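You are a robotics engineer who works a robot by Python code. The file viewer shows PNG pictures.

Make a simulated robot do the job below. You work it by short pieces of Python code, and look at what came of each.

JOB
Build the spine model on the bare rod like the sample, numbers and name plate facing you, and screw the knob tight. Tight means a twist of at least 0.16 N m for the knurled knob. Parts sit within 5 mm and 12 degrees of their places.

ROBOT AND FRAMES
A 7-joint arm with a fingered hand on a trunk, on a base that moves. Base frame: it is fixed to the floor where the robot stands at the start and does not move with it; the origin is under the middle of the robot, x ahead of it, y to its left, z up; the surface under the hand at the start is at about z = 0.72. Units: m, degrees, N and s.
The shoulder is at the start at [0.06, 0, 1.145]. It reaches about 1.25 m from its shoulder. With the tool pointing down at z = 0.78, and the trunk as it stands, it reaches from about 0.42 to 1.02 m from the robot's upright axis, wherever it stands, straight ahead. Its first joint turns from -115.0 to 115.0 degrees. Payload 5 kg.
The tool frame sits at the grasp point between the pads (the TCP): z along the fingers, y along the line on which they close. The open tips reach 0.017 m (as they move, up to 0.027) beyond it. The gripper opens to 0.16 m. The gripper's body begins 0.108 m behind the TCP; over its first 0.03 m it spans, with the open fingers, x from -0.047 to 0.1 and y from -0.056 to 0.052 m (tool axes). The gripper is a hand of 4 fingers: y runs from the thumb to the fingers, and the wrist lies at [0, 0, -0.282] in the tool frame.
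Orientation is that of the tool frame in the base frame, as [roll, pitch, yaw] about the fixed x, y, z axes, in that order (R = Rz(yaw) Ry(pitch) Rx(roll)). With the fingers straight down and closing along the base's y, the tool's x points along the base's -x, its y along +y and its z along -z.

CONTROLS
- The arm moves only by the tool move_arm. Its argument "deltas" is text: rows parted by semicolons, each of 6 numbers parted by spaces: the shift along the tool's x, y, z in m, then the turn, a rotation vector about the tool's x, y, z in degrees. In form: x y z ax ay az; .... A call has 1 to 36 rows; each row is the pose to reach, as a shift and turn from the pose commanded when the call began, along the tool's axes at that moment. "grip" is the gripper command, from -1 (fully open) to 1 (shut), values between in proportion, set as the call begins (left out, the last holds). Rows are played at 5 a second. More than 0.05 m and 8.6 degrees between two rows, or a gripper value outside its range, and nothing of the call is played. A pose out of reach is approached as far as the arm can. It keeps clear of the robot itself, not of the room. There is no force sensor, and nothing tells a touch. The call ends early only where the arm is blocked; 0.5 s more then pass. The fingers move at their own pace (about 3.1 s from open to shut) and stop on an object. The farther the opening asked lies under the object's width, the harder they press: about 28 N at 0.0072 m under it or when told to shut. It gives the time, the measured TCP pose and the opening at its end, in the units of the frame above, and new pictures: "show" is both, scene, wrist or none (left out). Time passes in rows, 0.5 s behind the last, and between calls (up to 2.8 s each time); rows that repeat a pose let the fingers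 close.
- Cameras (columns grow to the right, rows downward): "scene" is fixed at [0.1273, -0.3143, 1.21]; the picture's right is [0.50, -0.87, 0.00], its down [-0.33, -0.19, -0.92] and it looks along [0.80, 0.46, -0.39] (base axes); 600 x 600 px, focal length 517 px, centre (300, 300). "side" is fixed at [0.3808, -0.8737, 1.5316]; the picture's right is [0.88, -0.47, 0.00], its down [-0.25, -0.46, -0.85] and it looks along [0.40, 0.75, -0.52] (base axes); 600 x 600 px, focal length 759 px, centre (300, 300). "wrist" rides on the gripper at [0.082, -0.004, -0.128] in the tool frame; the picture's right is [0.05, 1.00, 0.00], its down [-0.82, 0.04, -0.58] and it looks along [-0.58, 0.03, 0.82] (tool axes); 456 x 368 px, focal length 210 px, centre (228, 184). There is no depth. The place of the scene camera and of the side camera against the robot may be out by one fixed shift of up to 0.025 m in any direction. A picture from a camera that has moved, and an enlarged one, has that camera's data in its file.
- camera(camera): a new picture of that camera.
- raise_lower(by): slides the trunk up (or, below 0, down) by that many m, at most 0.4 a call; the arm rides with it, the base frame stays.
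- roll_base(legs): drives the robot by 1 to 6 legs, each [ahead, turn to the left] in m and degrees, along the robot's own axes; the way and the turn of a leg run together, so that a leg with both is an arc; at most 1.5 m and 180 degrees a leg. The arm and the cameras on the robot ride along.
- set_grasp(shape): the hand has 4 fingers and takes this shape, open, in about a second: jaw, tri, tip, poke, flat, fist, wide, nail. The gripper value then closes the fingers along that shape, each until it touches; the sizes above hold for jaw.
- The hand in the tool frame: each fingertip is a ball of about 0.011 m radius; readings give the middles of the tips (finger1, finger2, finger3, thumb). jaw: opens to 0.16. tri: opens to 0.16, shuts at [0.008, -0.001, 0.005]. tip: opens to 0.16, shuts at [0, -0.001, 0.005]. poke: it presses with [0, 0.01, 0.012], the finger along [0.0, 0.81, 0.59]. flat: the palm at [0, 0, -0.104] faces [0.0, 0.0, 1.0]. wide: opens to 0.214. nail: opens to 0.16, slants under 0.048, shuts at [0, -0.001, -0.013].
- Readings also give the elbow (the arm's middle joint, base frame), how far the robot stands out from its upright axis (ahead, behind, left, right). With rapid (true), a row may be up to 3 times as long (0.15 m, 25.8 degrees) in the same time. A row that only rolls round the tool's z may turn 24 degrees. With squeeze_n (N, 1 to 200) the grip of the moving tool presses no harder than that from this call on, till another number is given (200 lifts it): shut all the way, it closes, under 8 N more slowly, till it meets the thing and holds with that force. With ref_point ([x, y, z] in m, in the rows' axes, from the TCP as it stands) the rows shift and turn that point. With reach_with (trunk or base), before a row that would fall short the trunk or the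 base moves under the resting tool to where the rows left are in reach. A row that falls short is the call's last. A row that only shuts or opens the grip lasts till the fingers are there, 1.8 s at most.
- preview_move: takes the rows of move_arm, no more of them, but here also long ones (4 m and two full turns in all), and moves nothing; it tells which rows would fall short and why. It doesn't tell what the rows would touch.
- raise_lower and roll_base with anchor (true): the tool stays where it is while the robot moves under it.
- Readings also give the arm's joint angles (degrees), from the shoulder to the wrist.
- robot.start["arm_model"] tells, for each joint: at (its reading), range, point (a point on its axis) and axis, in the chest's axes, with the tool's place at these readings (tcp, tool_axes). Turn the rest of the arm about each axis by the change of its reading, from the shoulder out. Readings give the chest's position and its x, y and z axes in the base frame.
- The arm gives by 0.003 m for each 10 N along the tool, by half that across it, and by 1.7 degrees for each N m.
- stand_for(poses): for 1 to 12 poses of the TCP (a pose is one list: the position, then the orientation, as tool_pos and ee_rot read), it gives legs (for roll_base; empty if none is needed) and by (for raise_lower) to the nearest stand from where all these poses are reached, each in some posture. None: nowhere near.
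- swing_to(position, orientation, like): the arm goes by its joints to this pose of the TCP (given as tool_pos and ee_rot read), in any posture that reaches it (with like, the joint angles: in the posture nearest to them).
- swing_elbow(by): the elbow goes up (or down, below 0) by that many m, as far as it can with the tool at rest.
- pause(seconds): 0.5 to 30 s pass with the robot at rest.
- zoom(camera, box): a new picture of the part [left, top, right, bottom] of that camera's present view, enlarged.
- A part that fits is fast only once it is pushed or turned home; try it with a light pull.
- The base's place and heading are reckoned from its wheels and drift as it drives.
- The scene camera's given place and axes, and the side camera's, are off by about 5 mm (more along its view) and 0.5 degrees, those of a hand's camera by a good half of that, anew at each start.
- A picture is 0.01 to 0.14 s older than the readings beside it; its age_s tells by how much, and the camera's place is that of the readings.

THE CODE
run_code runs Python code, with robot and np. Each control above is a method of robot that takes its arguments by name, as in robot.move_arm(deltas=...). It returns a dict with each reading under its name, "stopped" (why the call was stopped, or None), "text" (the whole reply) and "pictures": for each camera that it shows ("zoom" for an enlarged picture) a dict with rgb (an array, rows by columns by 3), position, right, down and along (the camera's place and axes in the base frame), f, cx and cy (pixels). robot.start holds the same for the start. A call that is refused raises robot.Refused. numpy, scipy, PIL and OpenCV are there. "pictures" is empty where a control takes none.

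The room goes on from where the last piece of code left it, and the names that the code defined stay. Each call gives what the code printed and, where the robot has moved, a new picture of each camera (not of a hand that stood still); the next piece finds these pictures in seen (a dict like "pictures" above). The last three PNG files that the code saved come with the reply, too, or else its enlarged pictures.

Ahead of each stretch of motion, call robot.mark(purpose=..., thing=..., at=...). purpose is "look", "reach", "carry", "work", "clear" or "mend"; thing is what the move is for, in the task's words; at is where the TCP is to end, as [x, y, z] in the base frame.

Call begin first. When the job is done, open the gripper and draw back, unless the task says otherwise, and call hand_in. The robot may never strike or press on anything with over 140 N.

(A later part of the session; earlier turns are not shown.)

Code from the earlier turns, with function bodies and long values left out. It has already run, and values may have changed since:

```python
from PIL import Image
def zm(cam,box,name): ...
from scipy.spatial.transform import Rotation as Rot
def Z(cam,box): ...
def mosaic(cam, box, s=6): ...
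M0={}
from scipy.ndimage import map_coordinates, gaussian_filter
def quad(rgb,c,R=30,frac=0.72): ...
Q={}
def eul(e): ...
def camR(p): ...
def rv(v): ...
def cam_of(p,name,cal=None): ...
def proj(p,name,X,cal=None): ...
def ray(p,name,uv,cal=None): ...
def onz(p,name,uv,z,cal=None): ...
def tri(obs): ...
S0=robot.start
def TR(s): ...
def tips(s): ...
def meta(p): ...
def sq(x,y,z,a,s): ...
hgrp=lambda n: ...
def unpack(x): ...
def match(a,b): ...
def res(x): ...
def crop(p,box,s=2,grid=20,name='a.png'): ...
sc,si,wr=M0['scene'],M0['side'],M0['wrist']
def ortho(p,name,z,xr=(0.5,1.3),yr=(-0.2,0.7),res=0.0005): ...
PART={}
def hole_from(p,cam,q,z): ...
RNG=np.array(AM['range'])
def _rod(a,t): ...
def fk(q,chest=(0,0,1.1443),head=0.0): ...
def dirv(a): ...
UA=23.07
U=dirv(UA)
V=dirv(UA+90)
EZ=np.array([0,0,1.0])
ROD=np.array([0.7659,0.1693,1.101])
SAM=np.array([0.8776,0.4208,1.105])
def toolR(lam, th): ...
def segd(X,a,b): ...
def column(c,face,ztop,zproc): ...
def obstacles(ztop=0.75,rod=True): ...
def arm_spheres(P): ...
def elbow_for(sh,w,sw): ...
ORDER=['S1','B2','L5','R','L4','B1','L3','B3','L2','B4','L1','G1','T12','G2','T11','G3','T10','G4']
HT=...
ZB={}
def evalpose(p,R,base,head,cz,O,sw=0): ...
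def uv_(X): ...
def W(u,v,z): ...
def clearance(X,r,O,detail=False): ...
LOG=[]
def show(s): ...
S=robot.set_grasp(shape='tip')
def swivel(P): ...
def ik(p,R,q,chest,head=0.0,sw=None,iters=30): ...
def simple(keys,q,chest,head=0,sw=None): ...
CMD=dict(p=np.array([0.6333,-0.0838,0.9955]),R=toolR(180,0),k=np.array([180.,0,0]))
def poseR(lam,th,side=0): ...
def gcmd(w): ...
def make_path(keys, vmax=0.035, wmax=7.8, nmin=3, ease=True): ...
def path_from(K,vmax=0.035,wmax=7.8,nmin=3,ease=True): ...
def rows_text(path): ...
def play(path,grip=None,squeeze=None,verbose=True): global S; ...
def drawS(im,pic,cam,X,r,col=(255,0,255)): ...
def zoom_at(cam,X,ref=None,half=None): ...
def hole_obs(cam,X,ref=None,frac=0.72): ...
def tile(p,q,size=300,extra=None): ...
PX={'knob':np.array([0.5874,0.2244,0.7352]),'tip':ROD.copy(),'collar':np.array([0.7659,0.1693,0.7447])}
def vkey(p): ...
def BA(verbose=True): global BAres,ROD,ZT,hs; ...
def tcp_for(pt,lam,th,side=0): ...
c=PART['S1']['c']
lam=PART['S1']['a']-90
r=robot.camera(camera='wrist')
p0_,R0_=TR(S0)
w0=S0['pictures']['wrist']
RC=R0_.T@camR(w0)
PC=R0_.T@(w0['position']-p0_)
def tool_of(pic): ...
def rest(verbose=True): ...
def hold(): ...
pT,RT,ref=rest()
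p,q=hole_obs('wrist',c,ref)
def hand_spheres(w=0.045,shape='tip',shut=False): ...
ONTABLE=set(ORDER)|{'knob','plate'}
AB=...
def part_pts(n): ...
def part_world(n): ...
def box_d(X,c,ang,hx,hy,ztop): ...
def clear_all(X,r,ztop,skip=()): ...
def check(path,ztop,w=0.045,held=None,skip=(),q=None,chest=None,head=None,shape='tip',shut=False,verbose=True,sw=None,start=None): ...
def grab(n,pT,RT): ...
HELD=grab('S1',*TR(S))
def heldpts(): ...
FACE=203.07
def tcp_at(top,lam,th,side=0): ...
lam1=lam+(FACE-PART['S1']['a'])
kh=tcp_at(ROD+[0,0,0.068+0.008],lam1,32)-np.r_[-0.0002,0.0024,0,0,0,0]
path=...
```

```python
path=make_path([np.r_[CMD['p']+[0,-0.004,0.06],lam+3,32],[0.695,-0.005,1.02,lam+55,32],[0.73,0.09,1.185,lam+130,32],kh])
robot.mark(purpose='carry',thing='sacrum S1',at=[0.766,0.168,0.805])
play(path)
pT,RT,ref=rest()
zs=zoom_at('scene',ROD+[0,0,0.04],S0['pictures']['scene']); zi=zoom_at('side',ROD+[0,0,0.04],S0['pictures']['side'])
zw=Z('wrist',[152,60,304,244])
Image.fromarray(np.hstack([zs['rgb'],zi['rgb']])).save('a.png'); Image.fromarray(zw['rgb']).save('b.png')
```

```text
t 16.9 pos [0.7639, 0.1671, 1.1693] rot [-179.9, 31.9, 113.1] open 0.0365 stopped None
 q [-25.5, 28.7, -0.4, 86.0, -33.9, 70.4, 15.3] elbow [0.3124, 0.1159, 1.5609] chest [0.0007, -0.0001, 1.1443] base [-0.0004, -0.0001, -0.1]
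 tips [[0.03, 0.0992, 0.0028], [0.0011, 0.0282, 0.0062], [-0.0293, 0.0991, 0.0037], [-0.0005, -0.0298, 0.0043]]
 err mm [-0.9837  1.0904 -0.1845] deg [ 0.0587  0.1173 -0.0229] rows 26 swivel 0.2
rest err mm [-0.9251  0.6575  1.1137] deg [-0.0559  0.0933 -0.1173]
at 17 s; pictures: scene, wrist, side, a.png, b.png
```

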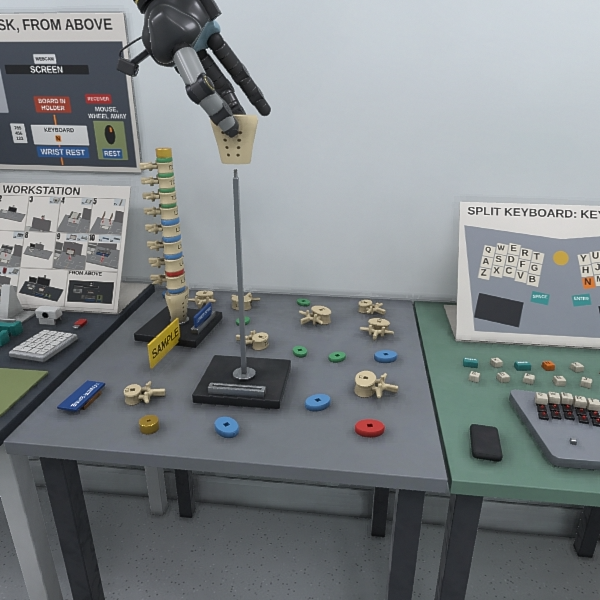

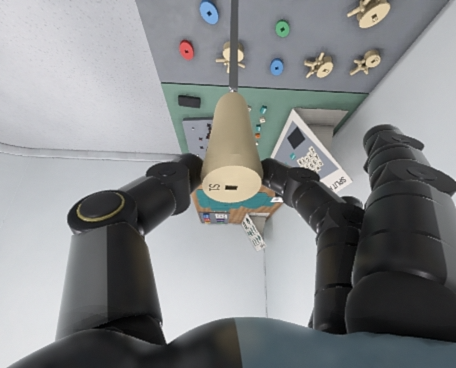

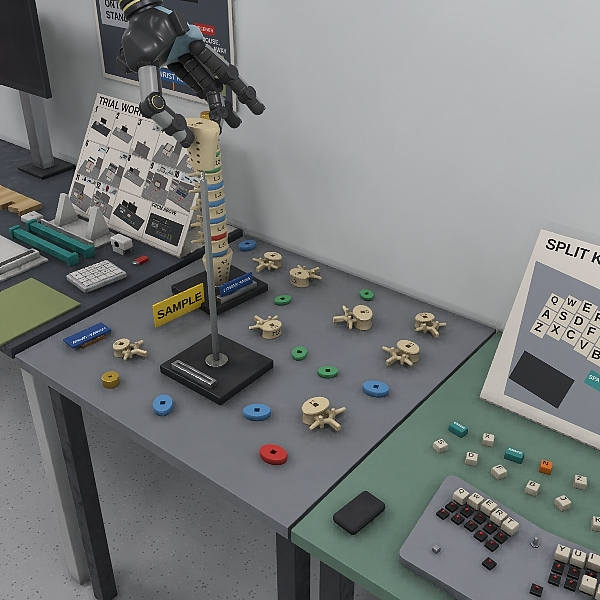

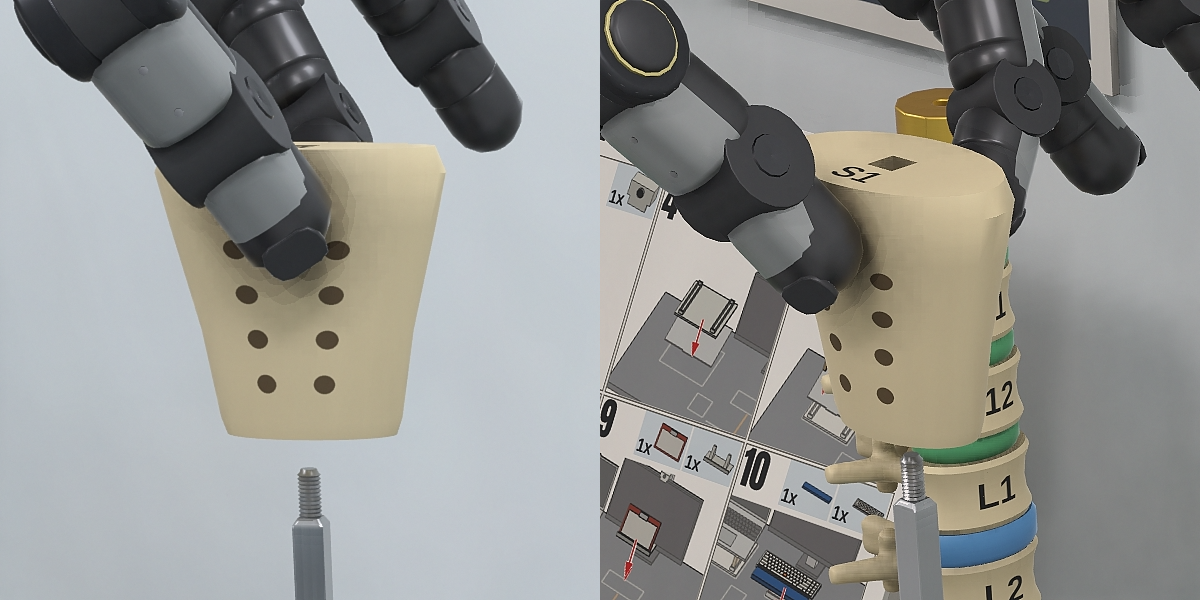

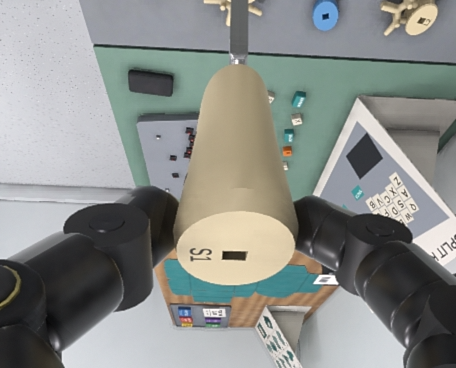

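```python
def lateral(p,cam,uv,z):
    # signed sideways distance (m) of the ray through uv from the rod's axis, and the sideways direction
    C,d=ray(p,cam,uv); d=d[0]; n=np.array([-d[1],d[0],0]); n/=np.linalg.norm(n)
    return (C-ROD)@n,n
def edge_scan(p,cam,X0,dirn,span,pol=0):
    # strongest edge along the image of the 3D segment X0 +- span*dirn; returns offset (m) along dirn
    ts=np.linspace(-span,span,161); uv=proj(p,cam,X0+ts[:,None]*dirn)-0.5
    g=gaussian_filter(p['rgb'].astype(float),(0.8,0.8,0))
    v=np.stack([map_coordinates(g[...,k],[uv[:,1],uv[:,0]],order=1,mode='nearest') for k in range(3)],1)
    gr=np.linalg.norm(np.gradient(v,axis=0),axis=1); j=np.argmax(gr); w=np.clip(gr-0.6*gr[j],0,None); w[np.abs(np.arange(161)-j)>15]=0
    return ts@w/w.sum(),gr[j]
def rod_lateral(p,cam,zs):
    # where the rod's axis appears, sideways of its model place
    C,_=cam_of(p,cam); d=ROD-C; n=np.array([-d[1],d[0],0]); n/=np.linalg.norm(n)
    hw=0.004*(abs(n@U)+abs(n@V)); out=[]
    for z in zs:
        X=np.r_[ROD[:2],z]; a,_=edge_scan(p,cam,X+n*hw,n,0.002); b,_=edge_scan(p,cam,X-n*hw,n,0.002); out.append([(a+b)/2,2*hw+a-b])
    return np.array(out),n
top=pT+RT@HELD['t']; print('pred top',top-ROD)
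pw,qw=hole_obs('wrist',top,ref); qi=quad(zi['rgb'],(292,163),34)
print('side',lateral(zi,'side',qi.mean(0),0),'wrist',lateral(pw,'wrist',qw.mean(0),0))
X,r=tri([(zi,'side',qi.mean(0)),(pw,'wrist',qw.mean(0))]); print(X-ROD,r,hole_from(pw,'wrist',qw,X[2]),hole_from(zi,'side',qi,X[2]))
pr=zoom_at('wrist',ROD-[0,0,0.03],ref)
print('rod in wrist',rod_lateral(pr,'wrist',[1.08,1.07,1.06,1.05,1.04]))
print('rod in scene',rod_lateral(zs,'scene',[1.085,1.08,1.075]))
C,_=cam_of(zs,'scene'); d=ROD-C; n=np.array([-d[1],d[0],0]); n/=np.linalg.norm(n)
for dz,hw in [(0.014,0.0215),(0.02,0.023),(0.03,0.025),(0.045,0.0285),(0.055,0.031),(0.062,0.033)]:
    X0=ROD+[0,0,dz]; a,_=edge_scan(zs,'scene',X0+n*hw,n,0.004); b,_=edge_scan(zs,'scene',X0-n*hw,n,0.004); print(dz,(a+b)/2*1000,(2*hw+a-b)*1000)
C,_=cam_of(pr,'wrist'); d=ROD-C; n=np.array([-d[1],d[0],0]); n/=np.linalg.norm(n); print(n)
pb=zoom_at('wrist',ROD+[0,0,0.03],ref)
for dz,hw in [(0.014,0.014),(0.02,0.015),(0.03,0.016),(0.045,0.018)]:
    X0=ROD+[0,0,dz]; a,_=edge_scan(pb,'wrist',X0+n*hw,n,0.004); b,_=edge_scan(pb,'wrist',X0-n*hw,n,0.004); print(dz,(a+b)/2*1000,(2*hw+a-b)*1000)
Image.fromarray(np.hstack([pr['rgb'],pb['rgb'],tile(pw,qw,368),tile(zi,qi,368)])).save('a.png')
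```

```text
pred top [-0.0007 -0.0017  0.0771]
side (np.float64(-0.000522603271413449), array([-0.9361,  0.3518,  0.    ])) wrist (np.float64(-0.0002117164772759253), array([0.899 , 0.4379, 0.    ]))
[ 0.0002 -0.0012  0.077 ] [np.float64(0.00017015555473725105), np.float64(0.00017015555473796017)] (array([0.7661, 0.1667, 1.1789]), np.float64(-66.99155077374668)) (array([0.7655, 0.1668, 1.1789]), np.float64(-68.65555781542011))
rod in wrist (array([[0.0006, 0.0082],
       [0.0007, 0.0081],
       [0.0007, 0.0083],
       [0.0007, 0.0083],
       [0.0007, 0.0083]]), array([0.8984, 0.4393, 0.    ]))
rod in scene (array([[0.0009, 0.0077],
       [0.0009, 0.0078],
       [0.0009, 0.0078]]), array([-0.5966,  0.8025,  0.    ]))
0.014 -1.5305794558681975 45.63156917060283
0.02 -1.5369524269269195 47.59868187879111
0.03 -1.4865915146581292 50.96694533325686
0.045 -1.4495561526439569 57.904686442213716
0.055 -1.4032392563721319 62.94728539200366
0.062 -1.3714687216826535 66.37761082591139
[0.8984 0.4393 0.    ]
0.014 -0.4707563624663768 29.378696495871353
0.02 -0.42144603355253857 30.71718315402077
0.03 -0.24858128713986152 33.16210168745794
0.045 -1.3250222840981198 40.91935767228016
at 17 s; pictures: a.png
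```

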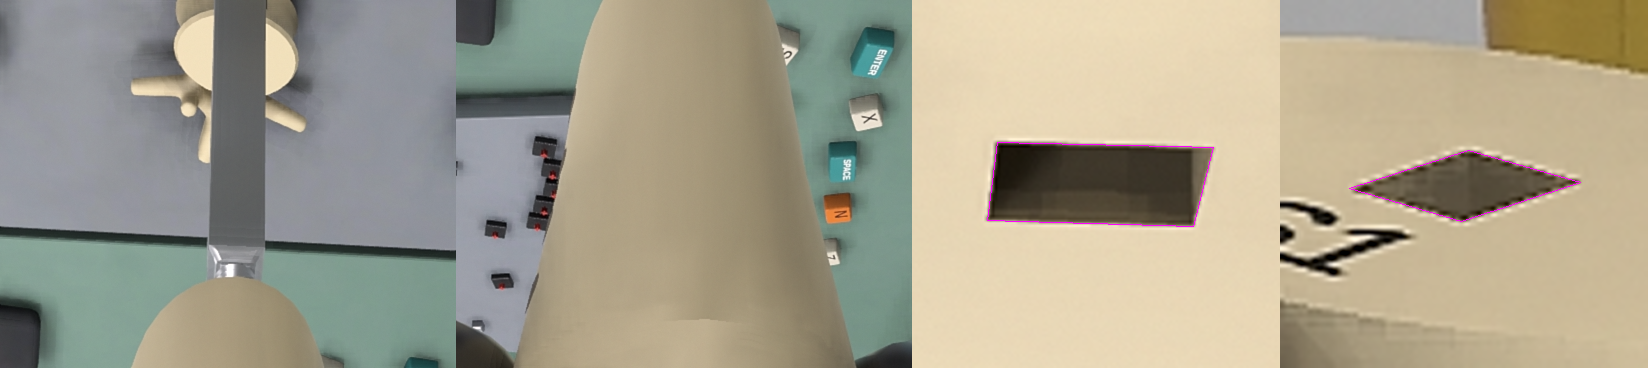

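```python
print(meta(zs)); print(meta(zi)); print(proj(zs,'scene',ROD),proj(zi,'side',ROD))
for cam in ('scene','side'):
    for n in ('B1','R','L2','T10'):
        p,q=hole_obs(cam,PART[n]['c'],S0['pictures'][cam]); print(cam,n,q.mean(0)-[p['cx'],p['cy']]-(Q[cam,n].mean(0)-[M0[cam]['cx'],M0[cam]['cy']]),q.mean(0)-proj(p,cam,PART[n]['c'])[0])
a=crop(zs,[270,440,350,560],6,name=None); b=crop(zi,[270,430,350,550],6,name=None); Image.fromarray(np.hstack([a,b])).save('a.png')
print('orig',np.array([1412.6,234.6])-[sc['cx'],sc['cy']]+[zs['cx'],zs['cy']],np.array([1217,70.4])-[si['cx'],si['cy']]+[zi['cx'],zi['cy']])
```

```text
{'position': array([ 0.1273, -0.3143,  1.21  ]), 'right': array([ 0.4991, -0.8666,  0.    ]), 'down': array([-0.3345, -0.1927, -0.9225]), 'along': array([ 0.7994,  0.4604, -0.386 ]), 'f': 3099.3, 'cx': 696.0, 'cy': 1254.0, 'age_s': 0.104}
{'position': array([ 0.3808, -0.8737,  1.5316]), 'right': array([ 0.8803, -0.4744,  0.    ]), 'down': array([-0.2479, -0.46  , -0.8526]), 'along': array([ 0.4045,  0.7505, -0.5226]), 'f': 4555.8, 'cx': 894.0, 'cy': 1224.0, 'age_s': 0.123}
[[308.346  468.5398]] [[311.4225 454.4475]]
scene B1 [-0.0022 -0.003 ] [0.0575 0.0378]
scene R [0.0118 0.0062] [0.0075 0.0911]
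scene L2 [0.0046 0.0086] [-0.0002  0.0188]
scene T10 [0.0038 0.0102] [0.0309 0.0776]
side B1 [-0.0039 -0.0164] [0.0026 0.0264]
side R [-0.001   0.0018] [ 0.0204 -0.0207]
side L2 [-0.0065 -0.001 ] [-0.0151  0.0024]
side T10 [ 0.0061 -0.0021] [-0.082   0.0051]
orig [308.6 468.6] [311.  454.4]
at 17 s; pictures: a.png
```

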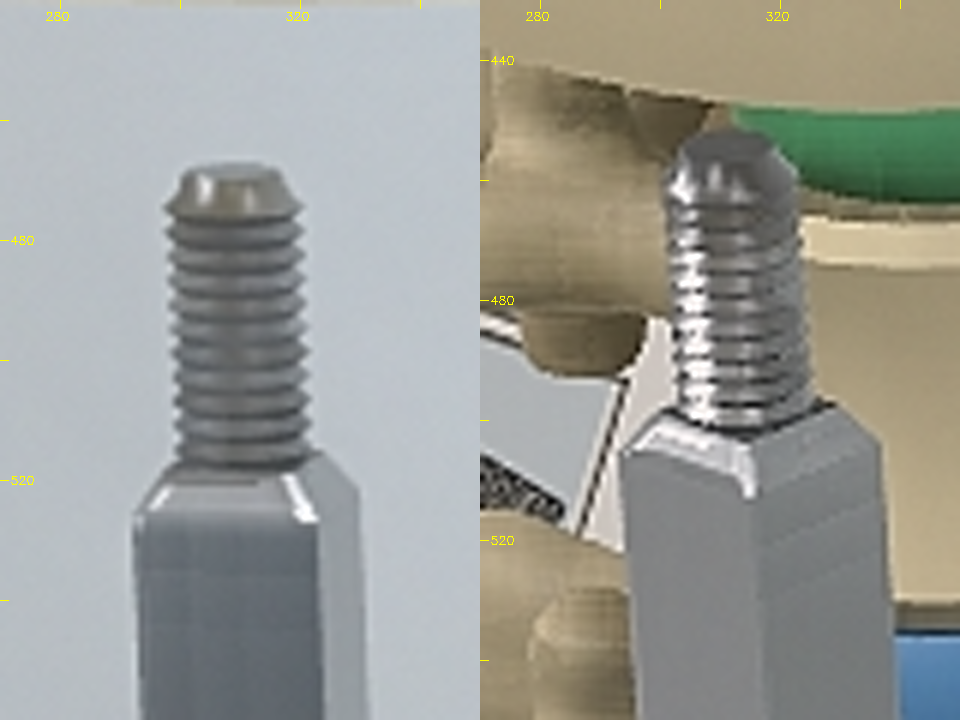

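```python
def rel(dx,dy,dz,dl=0,dth=0,ds=0): return np.r_[CMD['p']+np.array([dx,dy,dz])/1000,CMD['k']+[dl,dth,ds]]
path=np.array([rel(0.15,1.4,-3),rel(0.2,2.0,-8),rel(0.2,2.0,-13),rel(0.2,2.0,-16)])
play(path)
pT,RT,ref=rest()
def s1_measure(zb):
    zs=zoom_at('scene',np.r_[ROD[:2],zb+0.03],S0['pictures']['scene']); top=np.r_[ROD[:2],zb+0.068]
    zi,qi=hole_obs('side',top,S0['pictures']['side'])
    C,_=cam_of(zs,'scene'); d=ROD-C; n=np.array([-d[1],d[0],0]); n/=np.linalg.norm(n); o=[]
    for dz,hw in [(0.006,0.023),(0.02,0.0255),(0.036,0.029),(0.053,0.033)]:
        X0=np.r_[ROD[:2],zb+dz]; a,_=edge_scan(zs,'scene',X0+n*hw,n,0.004); b,_=edge_scan(zs,'scene',X0-n*hw,n,0.004); o.append((a+b)/2)
    l,n2=lateral(zi,'side',qi.mean(0),0)
    print('scene',np.array(o)*1000,'side',l*1000,'xy',np.linalg.solve(np.array([n[:2],n2[:2]]),[o[-1],l])*1000)
    return zs,zi
zs,zi=s1_measure(1.095)
pr=zoom_at('wrist',ROD-[0,0,0.04],ref); print(rod_lateral(pr,'wrist',[1.07,1.06,1.05])[0][:,0]*1000)
pw,qw=hole_obs('wrist',pT+RT@HELD['t'],ref); print(lateral(pw,'wrist',qw.mean(0),0))
Image.fromarray(np.hstack([zs['rgb'],zi['rgb']])).save('a.png')
```

```text
t 18.0 pos [0.7662, 0.1683, 1.1527] rot [-179.9, 31.9, 113.0] open 0.0365 stopped None
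 q [-25.6, 29.6, -0.5, 86.7, -34.2, 69.1, 16.3] elbow [0.3168, 0.1219, 1.5579] chest [0.0009, 0.0, 1.1443] base [-0.0004, -0.0001, -0.1]
 tips [[0.03, 0.0992, 0.0028], [0.0011, 0.0282, 0.0062], [-0.0293, 0.0991, 0.0037], [-0.0005, -0.0298, 0.0043]]
 err mm [ 1.1163  0.2904 -0.7845] deg [ 0.0588  0.1172 -0.1229] rows 4 swivel 0.3
rest err mm [-1.2527  0.5339  0.3577] deg [-0.1421  0.1372 -0.2454]
scene [-1.5363 -1.4966 -1.4512 -1.3889] side -1.123872403340306 xy [ 0.7629 -1.1635]
[-0.1116 -0.0008 -0.0346]
(np.float64(0.0005073490610054191), array([0.9002, 0.4354, 0.    ]))
at 18 s; pictures: scene, wrist, side, a.png
```

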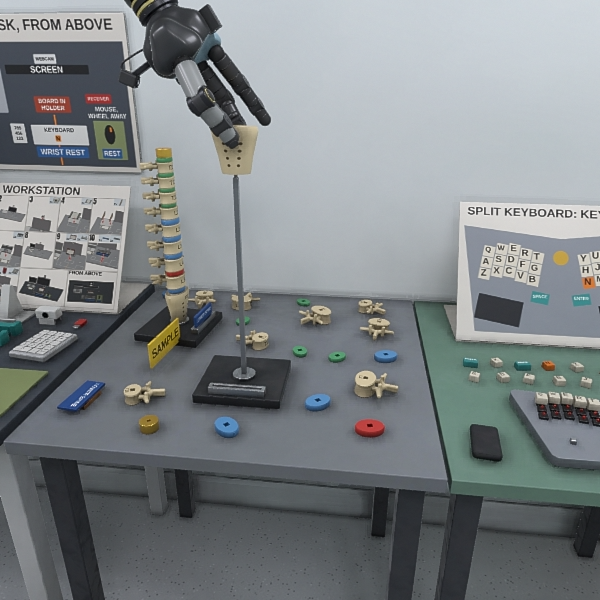

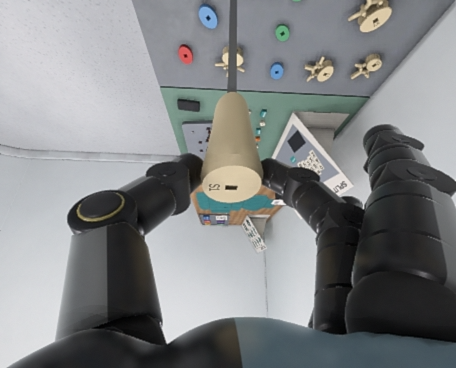

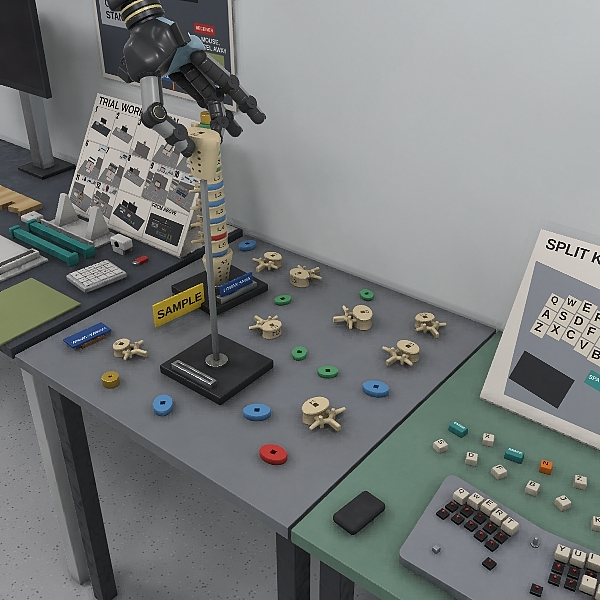

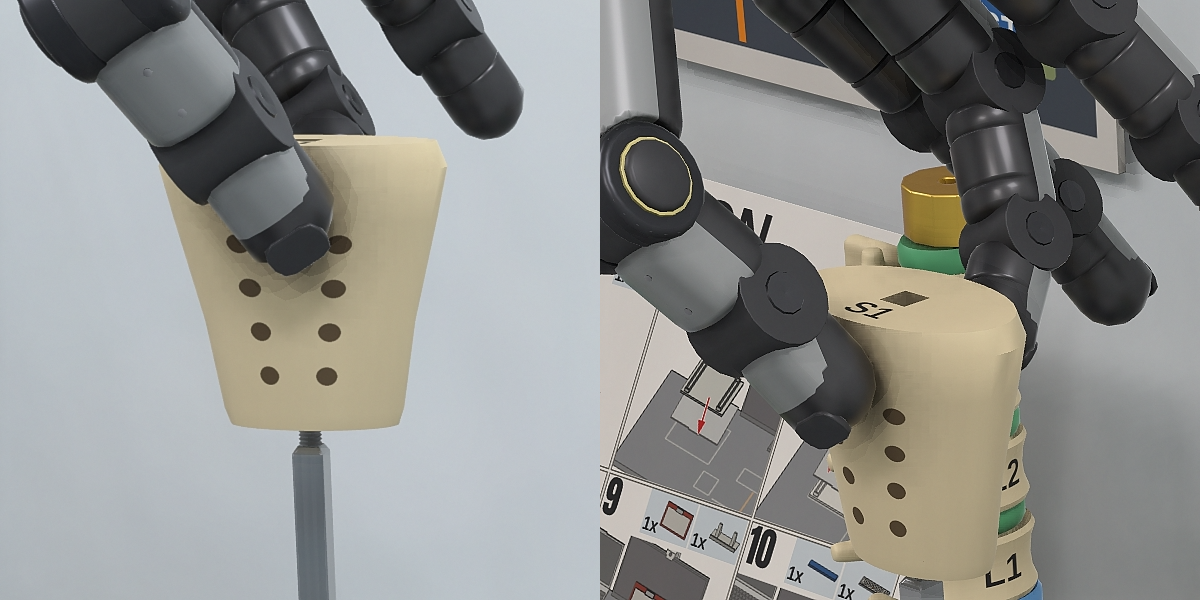

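```python
path=np.array([rel(-0.7,1.2,-2),rel(-0.7,1.2,-6),rel(-0.7,1.2,-12),rel(-0.7,1.2,-20),rel(-0.7,1.2,-28),rel(-0.7,1.2,-32)])
play(path)
pT,RT,ref=rest()
zs,zi=s1_measure(1.063)
pr=zoom_at('wrist',ROD-[0,0,0.07],ref); print(rod_lateral(pr,'wrist',[1.04,1.03,1.02])[0][:,0]*1000)
pw,qw=hole_obs('wrist',pT+RT@HELD['t'],ref); print(lateral(pw,'wrist',qw.mean(0),0), qw.mean(0)-[pw['cx'],pw['cy']])
p,q=hole_obs('scene',PART['B1']['c'],S0['pictures']['scene'])
zb=Z('scene',[195,320,295,420]); print(rod_lateral(zb,'scene',[0.76,0.77,0.78])[0][:,0]*1000)
Image.fromarray(np.hstack([zs['rgb'],zi['rgb']])).save('a.png')
```

```text
t 19.5 pos [0.7644, 0.17, 1.1208] rot [-179.8, 31.9, 113.0] open 0.0355 stopped None
 q [-26.0, 31.1, -0.8, 88.6, -34.7, 66.4, 18.3] elbow [0.3234, 0.1263, 1.5494] chest [0.0007, -0.0001, 1.1443] base [-0.0004, -0.0001, -0.1]
 tips [[0.03, 0.0992, 0.0028], [0.0011, 0.0282, 0.0062], [-0.0293, 0.0991, 0.0037], [-0.0005, -0.0298, 0.0043]]
 err mm [ 0.0163  0.7904 -0.6845] deg [ 0.0256  0.1953 -0.1758] rows 6 swivel 0.4
rest err mm [-0.0493  1.2709 -0.0906] deg [ 0.0059  0.1647 -0.2755]
scene [-0.0701 -0.0357 -0.0408 -1.9356] side -0.24336676893673792 xy [-0.8958 -3.0778]
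[-0.9639  0.7517  0.8359]
(np.float64(0.0014492017694368031), array([0.9014, 0.433 , 0.    ])) [16.8147 21.722 ]
[ 0.7866  0.7963 -0.1026]
at 20 s; pictures: scene, wrist, side, a.png
```

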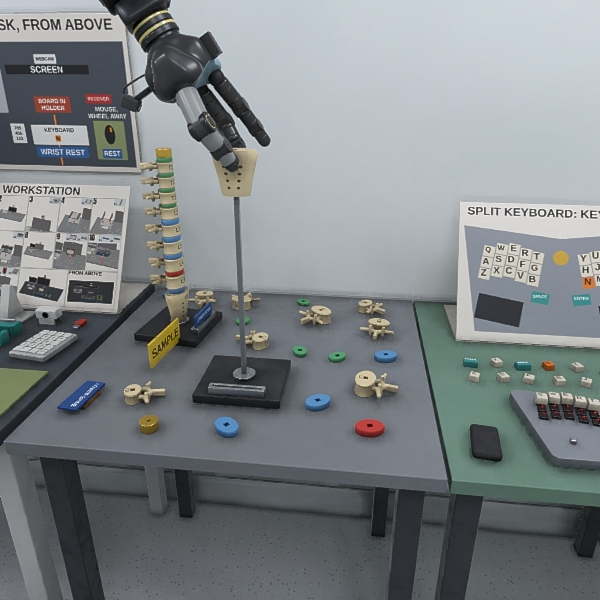

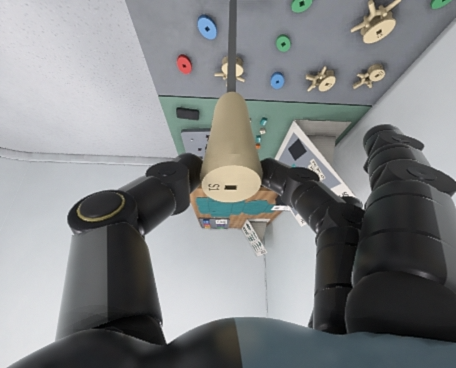

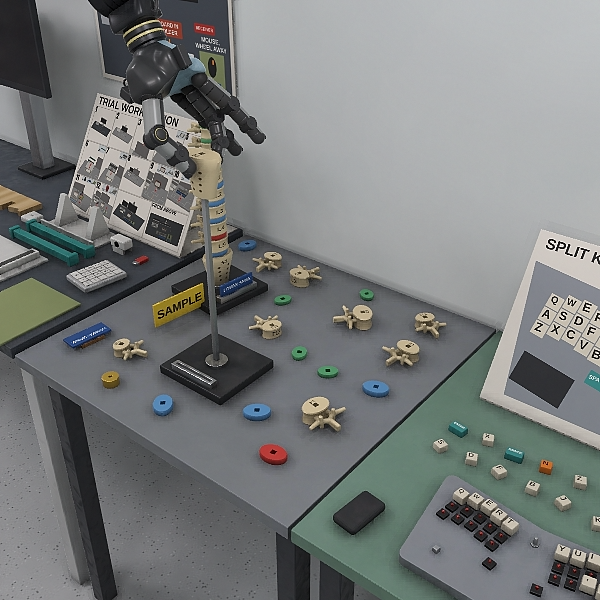

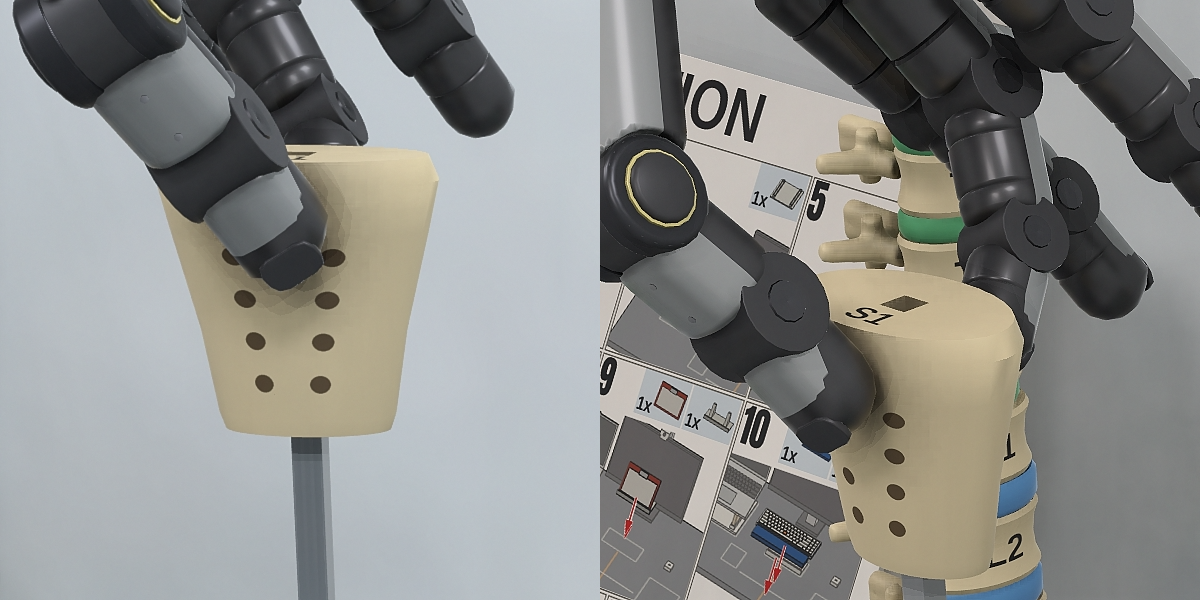

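```python
path=make_path([rel(0,-0.3,-170)],vmax=0.02)
check(path,0.75,shut=True)
play(path)
pT,RT,ref=rest()
zs,zi=s1_measure(0.893)
a=zoom_at('scene',ROD+[0,0,-0.04],S0['pictures']['scene'],1.5)
Image.fromarray(np.hstack([zs['rgb'],zi['rgb'],a['rgb']])).save('a.png'); print(proj(a,'scene',ROD))
```

```text
rows 11 tight: [('hand:rod', 10, 9), ('hand:sample', 136, 10), ('arm:rod', 139, 10), ('hand:stand', 184, 10), ('hand:sbase', 187, 10), ('hand:T12', 188, 10), ('hand:sign', 198, 10)]
  q end [-28.  41.  -3.  94. -39.  53.  29.] sw 2 limit margin [ 84.  49. 144.  53. 125.  49. 143.] min|j6| 53.0 max step [0. 1. 0. 1. 0. 2. 1.]
t 22.1 pos [0.7631, 0.1692, 0.9526] rot [-179.9, 32.1, 112.8] open 0.0352 stopped None
 q [-27.2, 41.4, -2.5, 94.4, -39.2, 53.0, 29.0] elbow [0.382, 0.1635, 1.4932] chest [0.0007, -0.0002, 1.1445] base [-0.0004, -0.0001, -0.1]
 tips [[0.03, 0.0992, 0.0028], [0.0011, 0.0282, 0.0062], [-0.0293, 0.0991, 0.0037], [-0.0005, -0.0298, 0.0043]]
 err mm [-1.2837  0.2904  1.1155] deg [-0.1251  0.0391 -0.3231] rows 11 swivel 1.7
rest err mm [-1.3117  0.4051  0.4635] deg [-0.0529  0.2385 -0.1737]
scene [ 0.1609  0.0854 -0.1429  1.6579] side 2.141754589087352 xy [-2.0968  0.507 ]
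[[297.564  196.3598]]
at 22 s; pictures: scene, wrist, side, a.png
```

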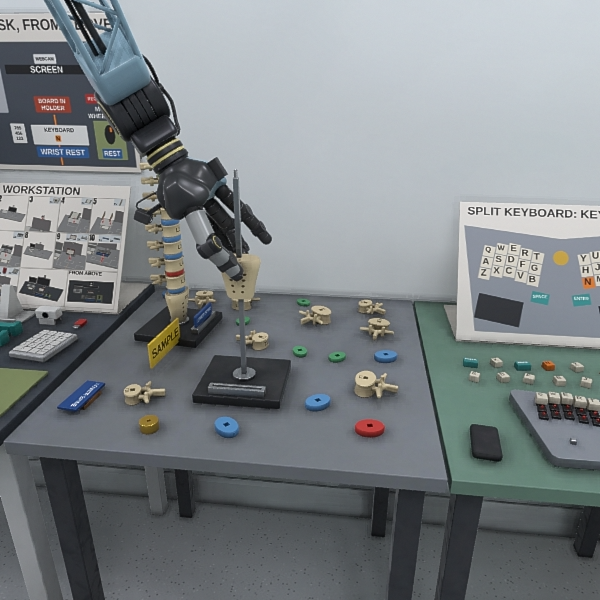

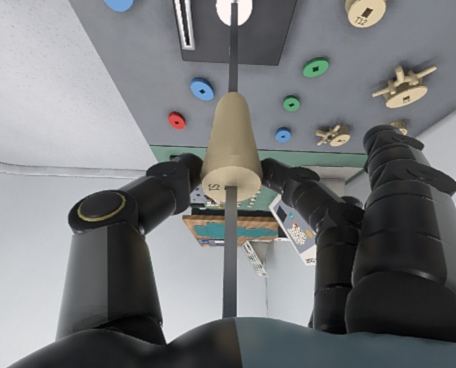

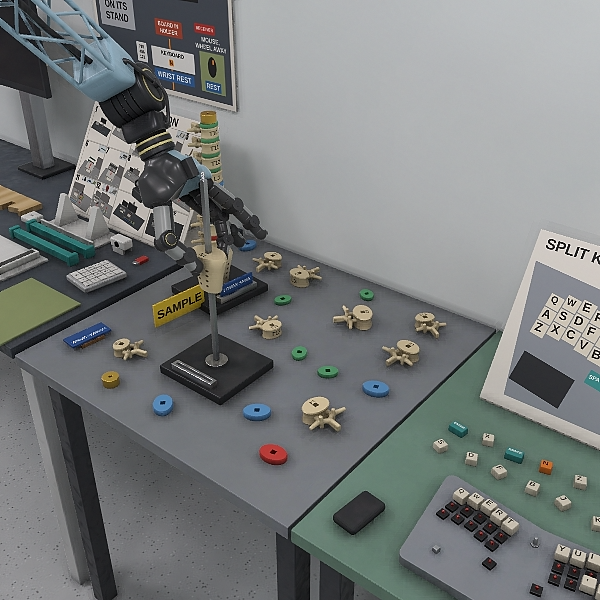

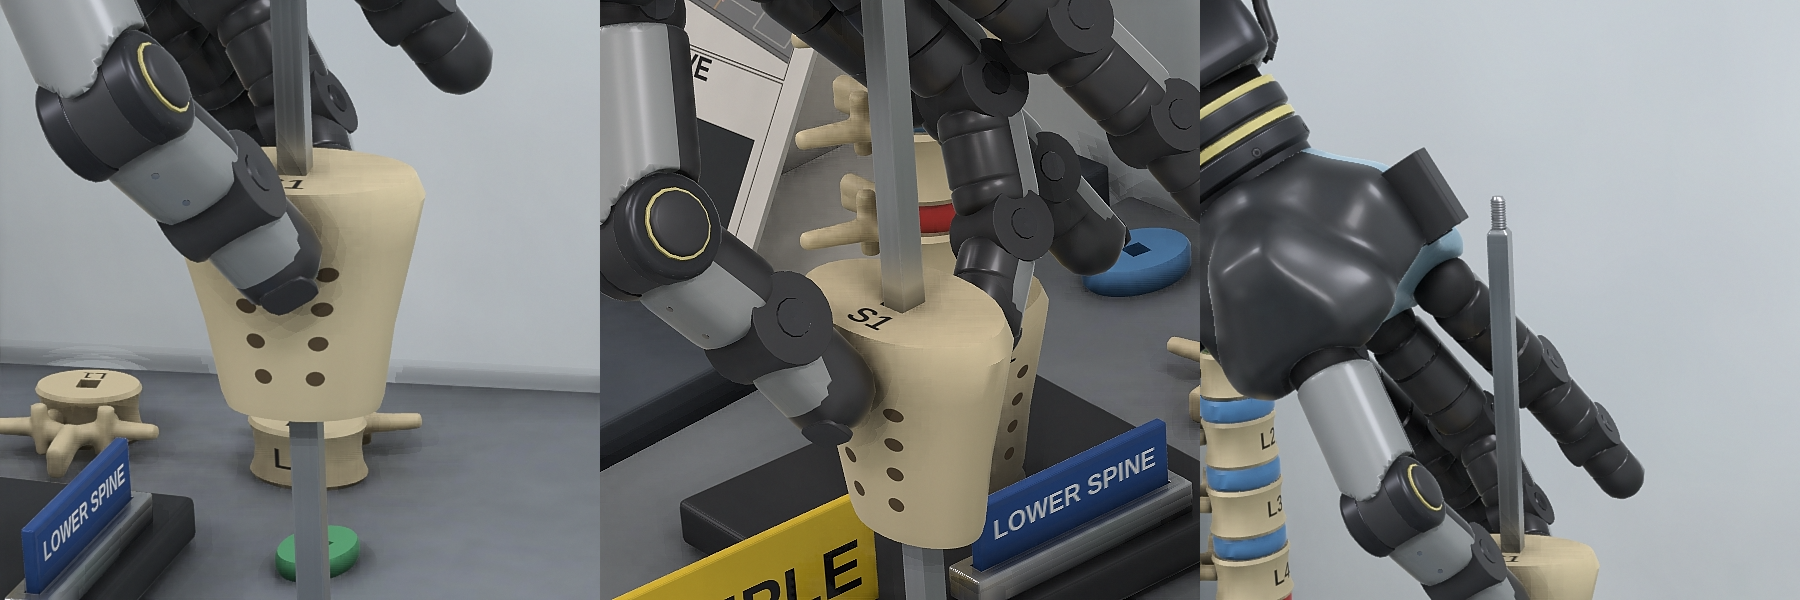

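```python
path=make_path([rel(0.3,-0.2,-147)],vmax=0.022)
check(path,0.75,shut=True)
play(path)
zs,zi=s1_measure(0.746)
robot.mark(purpose='clear',thing='sacrum S1',at=list(CMD['p']))
play(hold(),grip=gcmd(0.058))
zs2,zi2=s1_measure(0.746)
Image.fromarray(np.vstack([np.hstack([zs['rgb'],zi['rgb']]),np.hstack([zs2['rgb'],zi2['rgb']])])).save('a.png')
```

```text
rows 9 tight: [('hand:rod', 9, 6), ('hand:stand', 38, 8), ('hand:T12', 46, 8), ('hand:table', 63, 8), ('hand:sign', 77, 8), ('hand:B1', 88, 8), ('arm:rod', 94, 6)]
  q end [-29.  54.  -5.  93. -43.  43.  37.] sw 4 limit margin [ 83.  59. 142.  52. 121.  62. 135.] min|j6| 43.0 max step [0. 2. 0. 0. 1. 1. 1.]
t 24.3 pos [0.7647, 0.1701, 0.8051] rot [-179.9, 32.1, 112.8] open 0.0348 stopped None
 q [-29.0, 53.7, -5.1, 93.2, -42.5, 43.6, 37.1] elbow [0.4374, 0.2025, 1.4069] chest [0.0006, -0.0002, 1.144] base [-0.0004, -0.0001, -0.1]
 tips [[0.03, 0.0992, 0.0028], [0.0011, 0.0282, 0.0062], [-0.0293, 0.0991, 0.0037], [-0.0005, -0.0298, 0.0043]]
 err mm [0.0163 1.3904 0.6155] deg [-0.1251  0.0391 -0.3231] rows 9 swivel 4.2
scene [-0.0386 -0.0767 -2.2735  1.2457] side 0.10587263593518037 xy [0.6508 2.036 ]
t 26.0 pos [0.7623, 0.1704, 0.805] rot [-180.0, 31.8, 112.9] open 0.0568 stopped None
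 q [-29.0, 53.7, -5.0, 93.3, -42.5, 43.6, 37.1] elbow [0.4374, 0.2025, 1.4069] chest [0.0006, -0.0001, 1.1439] base [-0.0004, -0.0001, -0.1]
 tips [[0.0294, 0.12, -0.0111], [0.0001, 0.0386, 0.0057], [-0.0301, 0.1218, -0.0124], [-0.0002, -0.0409, 0.0038]]
 err mm [-2.3837  1.6904  0.5155] deg [ 0.1841  0.0781 -0.17  ] rows 1 swivel 4.1
scene [-0.0803 -0.1004 -0.0812 -1.309 ] side -0.02691587359944376 xy [-0.8091 -2.2326]
at 26 s; pictures: scene, wrist, side, a.png
```

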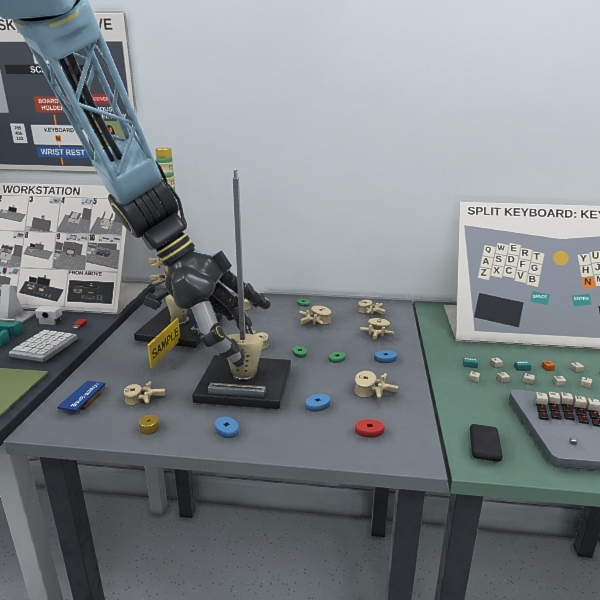

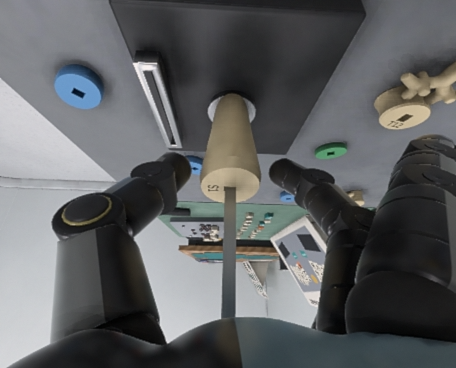

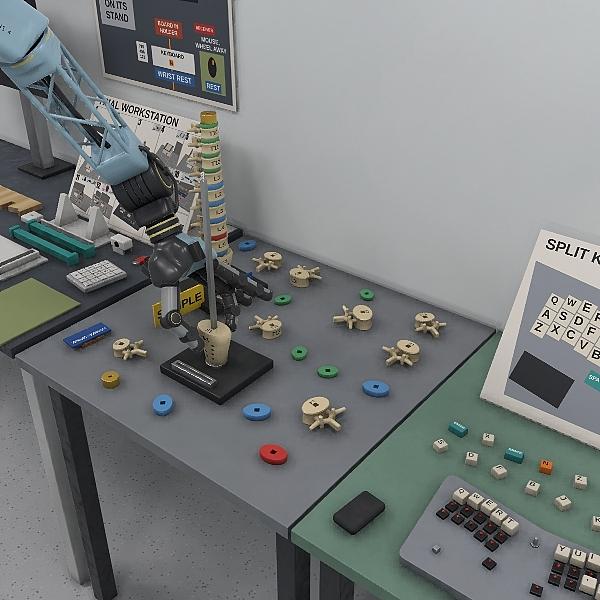

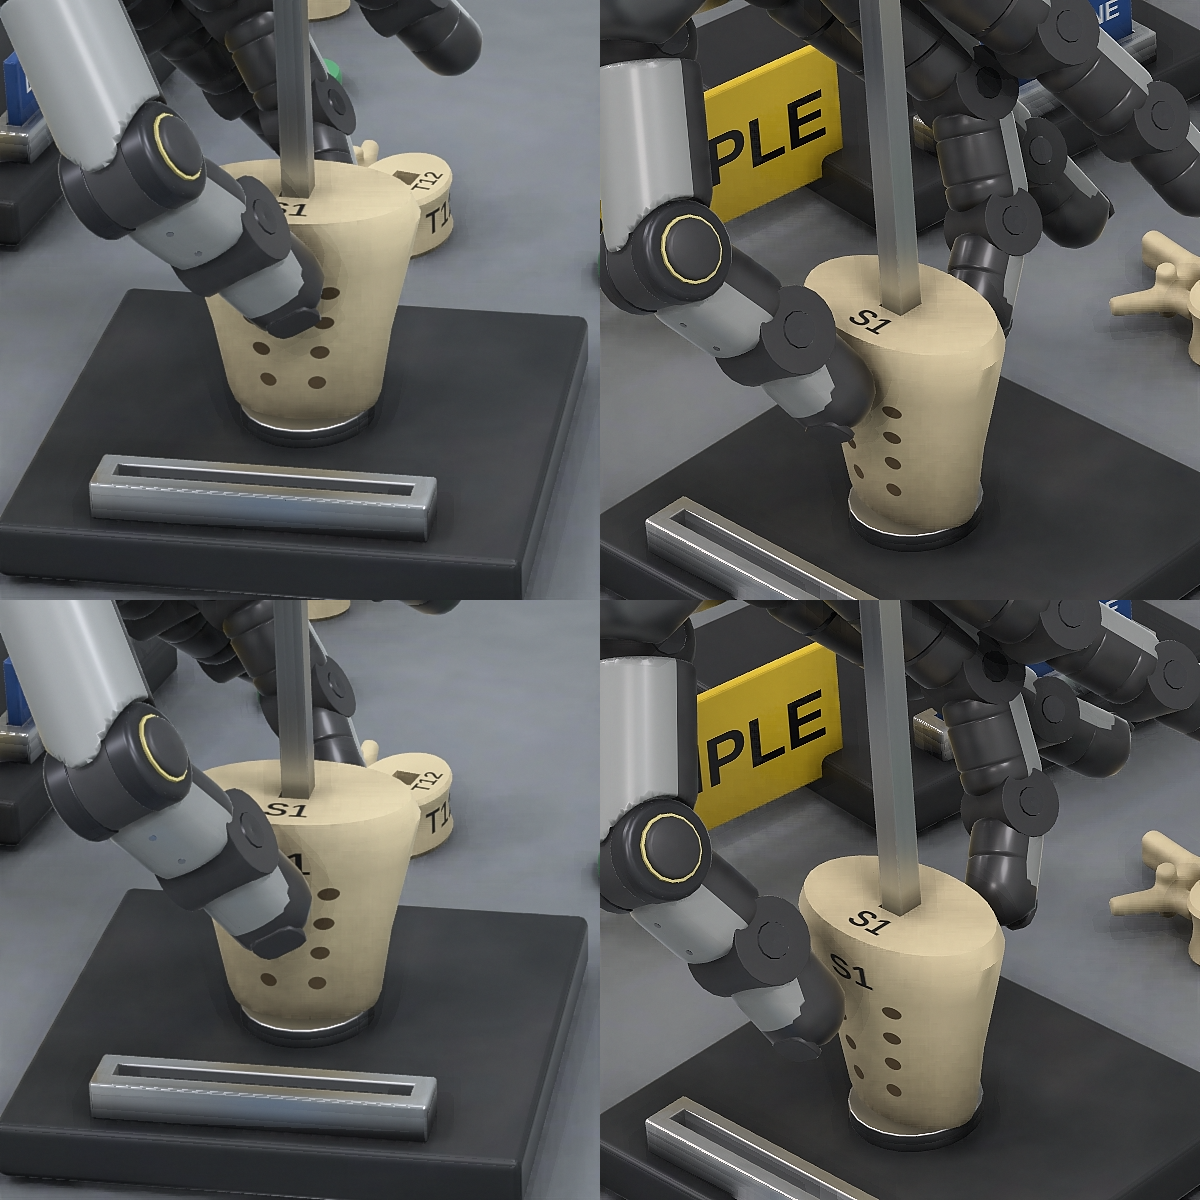

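```python
z=0.7457
for n in ORDER: ZB[n]=z; z+=HT[n]
SAM=SAM+[-0.0006,-0.001,0.001]
def pinch_pt(n):
    c=PART[n]['c']; return np.r_[c[:2],0.72+(0.0115 if n[0] in 'BRG' else max(0.0135,HT[n]/2))]
def hand_clear(n,lam,th,side=0,extra=0.014,shape='tip',shut=False,top=4):
    R=poseR(lam,th,side); k=tcp_for(pinch_pt(n),lam,th,side); a,b=AB[n]; d=np.radians(lam+90-PART[n]['a']); w=2*np.hypot(b*np.cos(d),a*np.sin(d))+extra
    H=hand_spheres(w,shape,shut); X=k[:3]+H[:,:3]@R.T
    gone=tuple(ORDER[:ORDER.index(n)+1])
    D=clear_all(X,H[:,3],ZB[n],gone); D['table']=np.min((X[:,2]-0.72-H[:,3])[:-2])
    return [(k_,round(v*1000)) for k_,v in sorted(D.items(),key=lambda kv:kv[1])[:top]]
for n in ORDER[1:]:
    a=PART[n]['a']; lams=[a+180,a] if n[0] in 'LT' else [a+90,a+270]
    for lam_ in lams:
        print(n,round(lam_%360),' | '.join('th%d '%th+' '.join('%s:%d'%x for x in hand_clear(n,lam_,th,top=2)) for th in (-10,0,10,20,30)))
```

```text
B2 151 th-10 stand:1 table:15 | th0 stand:0 stack:11 | th10 stand:-5 stack:5 | th20 stand:-11 stack:0 | th30 stand:-17 stack:-4
B2 331 th-10 stand:13 R:15 | th0 R:9 stand:17 | th10 R:4 table:15 | th20 R:-2 table:9 | th30 R:-6 table:3
L5 159 th-10 G4:9 table:17 | th0 G4:14 table:22 | th10 table:17 G4:19 | th20 table:11 G4:23 | th30 table:5 L3:26
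L5 339 th-10 L2:3 table:17 | th0 L2:-2 table:22 | th10 L2:-7 table:17 | th20 L2:-8 table:11 | th30 wall:-20 L2:-6
R 122 th-10 L4:-9 table:15 | th0 L4:-7 table:20 | th10 L4:-2 table:15 | th20 L4:4 table:9 | th30 table:3 L4:8
R 302 th-10 table:15 L4:21 | th0 L4:18 table:20 | th10 L4:14 table:15 | th20 table:9 L4:11 | th30 table:3 L4:8
L4 282 th-10 table:17 B3:37 | th0 table:22 B3:36 | th10 table:17 B3:36 | th20 table:11 B3:35 | th30 table:5 B3:34
L4 102 th-10 B3:5 table:17 | th0 B3:11 table:22 | th10 B3:16 table:17 | th20 table:11 B3:19 | th30 table:5 stack:8
B1 247 th-10 stand:10 table:15 | th0 stand:13 table:20 | th10 table:15 stand:16 | th20 table:9 stand:18 | th30 table:3 stand:20
B1 67 th-10 stand:5 table:15 | th0 stand:0 table:20 | th10 stand:-5 stack:14 | th20 stand:-11 stack:4 | th30 stand:-17 stack:-4
L3 13 th-10 L1:4 table:17 | th0 wall:-9 L1:4 | th10 wall:-31 L1:4 | th20 wall:-62 L1:4 | th30 wall:-106 L1:5
L3 193 th-10 wall:-14 L1:4 | th0 L1:4 table:22 | th10 L1:3 table:17 | th20 L1:0 sample:6 | th30 sample:-11 L1:-2
B3 132 th-10 L2:-5 table:15 | th0 L2:-3 table:20 | th10 L2:1 table:15 | th20 L2:6 table:9 | th30 table:3 L2:8
B3 312 th-10 L2:5 table:15 | th0 L2:5 table:20 | th10 L2:5 table:15 | th20 L2:6 table:9 | th30 table:3 L2:7
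L2 193 th-10 table:17 T11:48 | th0 table:22 T11:48 | th10 table:17 T11:48 | th20 table:11 T11:48 | th30 table:5 T11:48
L2 13 th-10 table:17 rboard:29 | th0 table:22 rboard:32 | th10 table:17 rboard:35 | th20 table:11 wall:26 | th30 wall:-19 table:5
B4 191 th-10 wall:-66 ltable:-11 | th0 wall:-19 ltable:-10 | th10 wall:-15 ltable:-11 | th20 ltable:-11 wall:-10 | th30 ltable:-13 lboard:-10
B4 11 th-10 wall:-35 ltable:-10 | th0 wall:-60 ltable:-9 | th10 wall:-83 ltable:-9 | th20 wall:-113 ltable:-10 | th30 wall:-158 ltable:-11
L1 205 th-10 wall:-42 ltable:15 | th0 wall:7 ltable:15 | th10 sample:8 ltable:16 | th20 sample:-32 table:11 | th30 sample:-68 table:5
L1 25 th-10 wall:-11 sample:8 | th0 wall:-36 table:22 | th10 wall:-59 table:17 | th20 wall:-91 table:11 | th30 wall:-136 table:5
G1 228 th-10 stand:5 stack:9 | th0 stand:0 stack:8 | th10 stand:-5 stack:12 | th20 stand:-11 stack:8 | th30 stand:-17 table:3
G1 48 th-10 table:15 stack:20 | th0 table:20 T12:24 | th10 table:15 T12:20 | th20 table:9 T12:15 | th30 table:3 T12:11
T12 100 th-10 stack:15 stand:15 | th0 stand:16 stack:18 | th10 stand:17 table:17 | th20 sample:5 table:11 | th30 sample:-40 table:5
T12 280 th-10 stack:-14 stand:-3 | th0 stack:-15 stand:2 | th10 stack:-15 stand:-3 | th20 stack:-15 stand:-9 | th30 stand:-15 stack:-15
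G2 155 th-10 table:15 stack:62 | th0 table:20 stack:38 | th10 table:15 stack:17 | th20 stack:-17 table:9 | th30 stack:-55 rod:-14
G2 335 th-10 table:15 stack:30 | th0 table:20 stack:79 | th10 table:15 stand:83 | th20 table:9 stand:83 | th30 table:3 stand:83
T11 261 th-10 wall:-13 table:17 | th0 wall:11 table:22 | th10 table:17 wall:17 | th20 table:11 wall:20 | th30 table:5 wall:22
T11 81 th-10 wall:-52 table:17 | th0 wall:-54 table:22 | th10 wall:-56 table:17 | th20 wall:-57 table:11 | th30 wall:-63 table:5
G3 180 th-10 sbase:6 table:15 | th0 sbase:1 table:20 | th10 sbase:-5 table:15 | th20 sbase:-11 sample:4 | th30 sbase:-16 table:3
G3 0 th-10 sbase:0 table:15 | th0 sbase:2 table:20 | th10 sbase:4 table:15 | th20 sbase:6 table:9 | th30 wall:-15 table:3
T10 310 th-10 sign:7 table:17 | th0 sign:4 knob:14 | th10 sign:1 knob:9 | th20 sign:0 stack:2 | th30 stack:-43 rod:-23
T10 130 th-10 sign:-26 table:17 | th0 sign:-21 table:22 | th10 sign:-14 table:17 | th20 sign:-9 table:11 | th30 sign:-4 table:5
G4 256 th-10 wall:-38 table:15 | th0 wall:-8 table:20 | th10 wall:2 table:15 | th20 wall:7 table:9 | th30 table:3 wall:9
G4 76 th-10 wall:-68 table:15 | th0 wall:-71 table:20 | th10 wall:-72 table:15 | th20 wall:-74 table:9 | th30 wall:-96 table:3
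at 26 s; pictures: none, as the robot has not moved
```

```python
def cur(): return np.r_[CMD['p'],CMD['k']]
def back(d,up=0):  # key pose drawn back along the tool's axis
    return np.r_[CMD['p']-CMD['R'][:,2]*d+EZ*up,CMD['k']]
n='B1'; lam=PART[n]['a']+90
kp=tcp_for(pinch_pt(n),lam,31)
kh=kp+[0,0,0.022,0,0,0]
k1=np.r_[CMD['p']+dirv(113)*0.05+[0,0,0.035],CMD['k']]
path=make_path([k1,[0.685,0.205,0.855,150,15],[0.64,0.135,0.82,215,15],kh])
check(path,0.8137,w=0.055,skip=('B1',))
check(np.array([kp]),0.8137,w=0.048,skip=('B1',),start=kh,q=check(path,0.8137,verbose=False)[1][-1]);
```

```text
rows 23 tight: [('hand:stack', 2, 0), ('hand:rod', 15, 0), ('hand:table', 21, 22), ('hand:stand', 24, 22), ('hand:T12', 55, 0), ('hand:knob', 57, 22), ('hand:sign', 70, 8)]
  q end [ 41.  62.  46. 121. -81.   9. -93.] sw -42 limit margin [ 71.  55. 101.  23.  78.  69.  79.] min|j6| 1.0 max step [ 8.  7.  8.  5.  6.  6. 12.]
rows 1 tight: [('hand:table', -1, 0), ('hand:stand', 20, 0), ('hand:knob', 43, 0), ('hand:B2', 67, 0), ('hand:stack', 70, 0), ('hand:rod', 90, 0), ('hand:T10', 113, 0)]
  q end [ 37.  62.  41. 121. -85.   5. -88.] sw -37 limit margin [ 71.  80. 101.  26.  79. 106.  79.] min|j6| 5.0 max step [4. 0. 5. 1. 5. 5. 5.]
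at 26 s; pictures: none, as the robot has not moved
```

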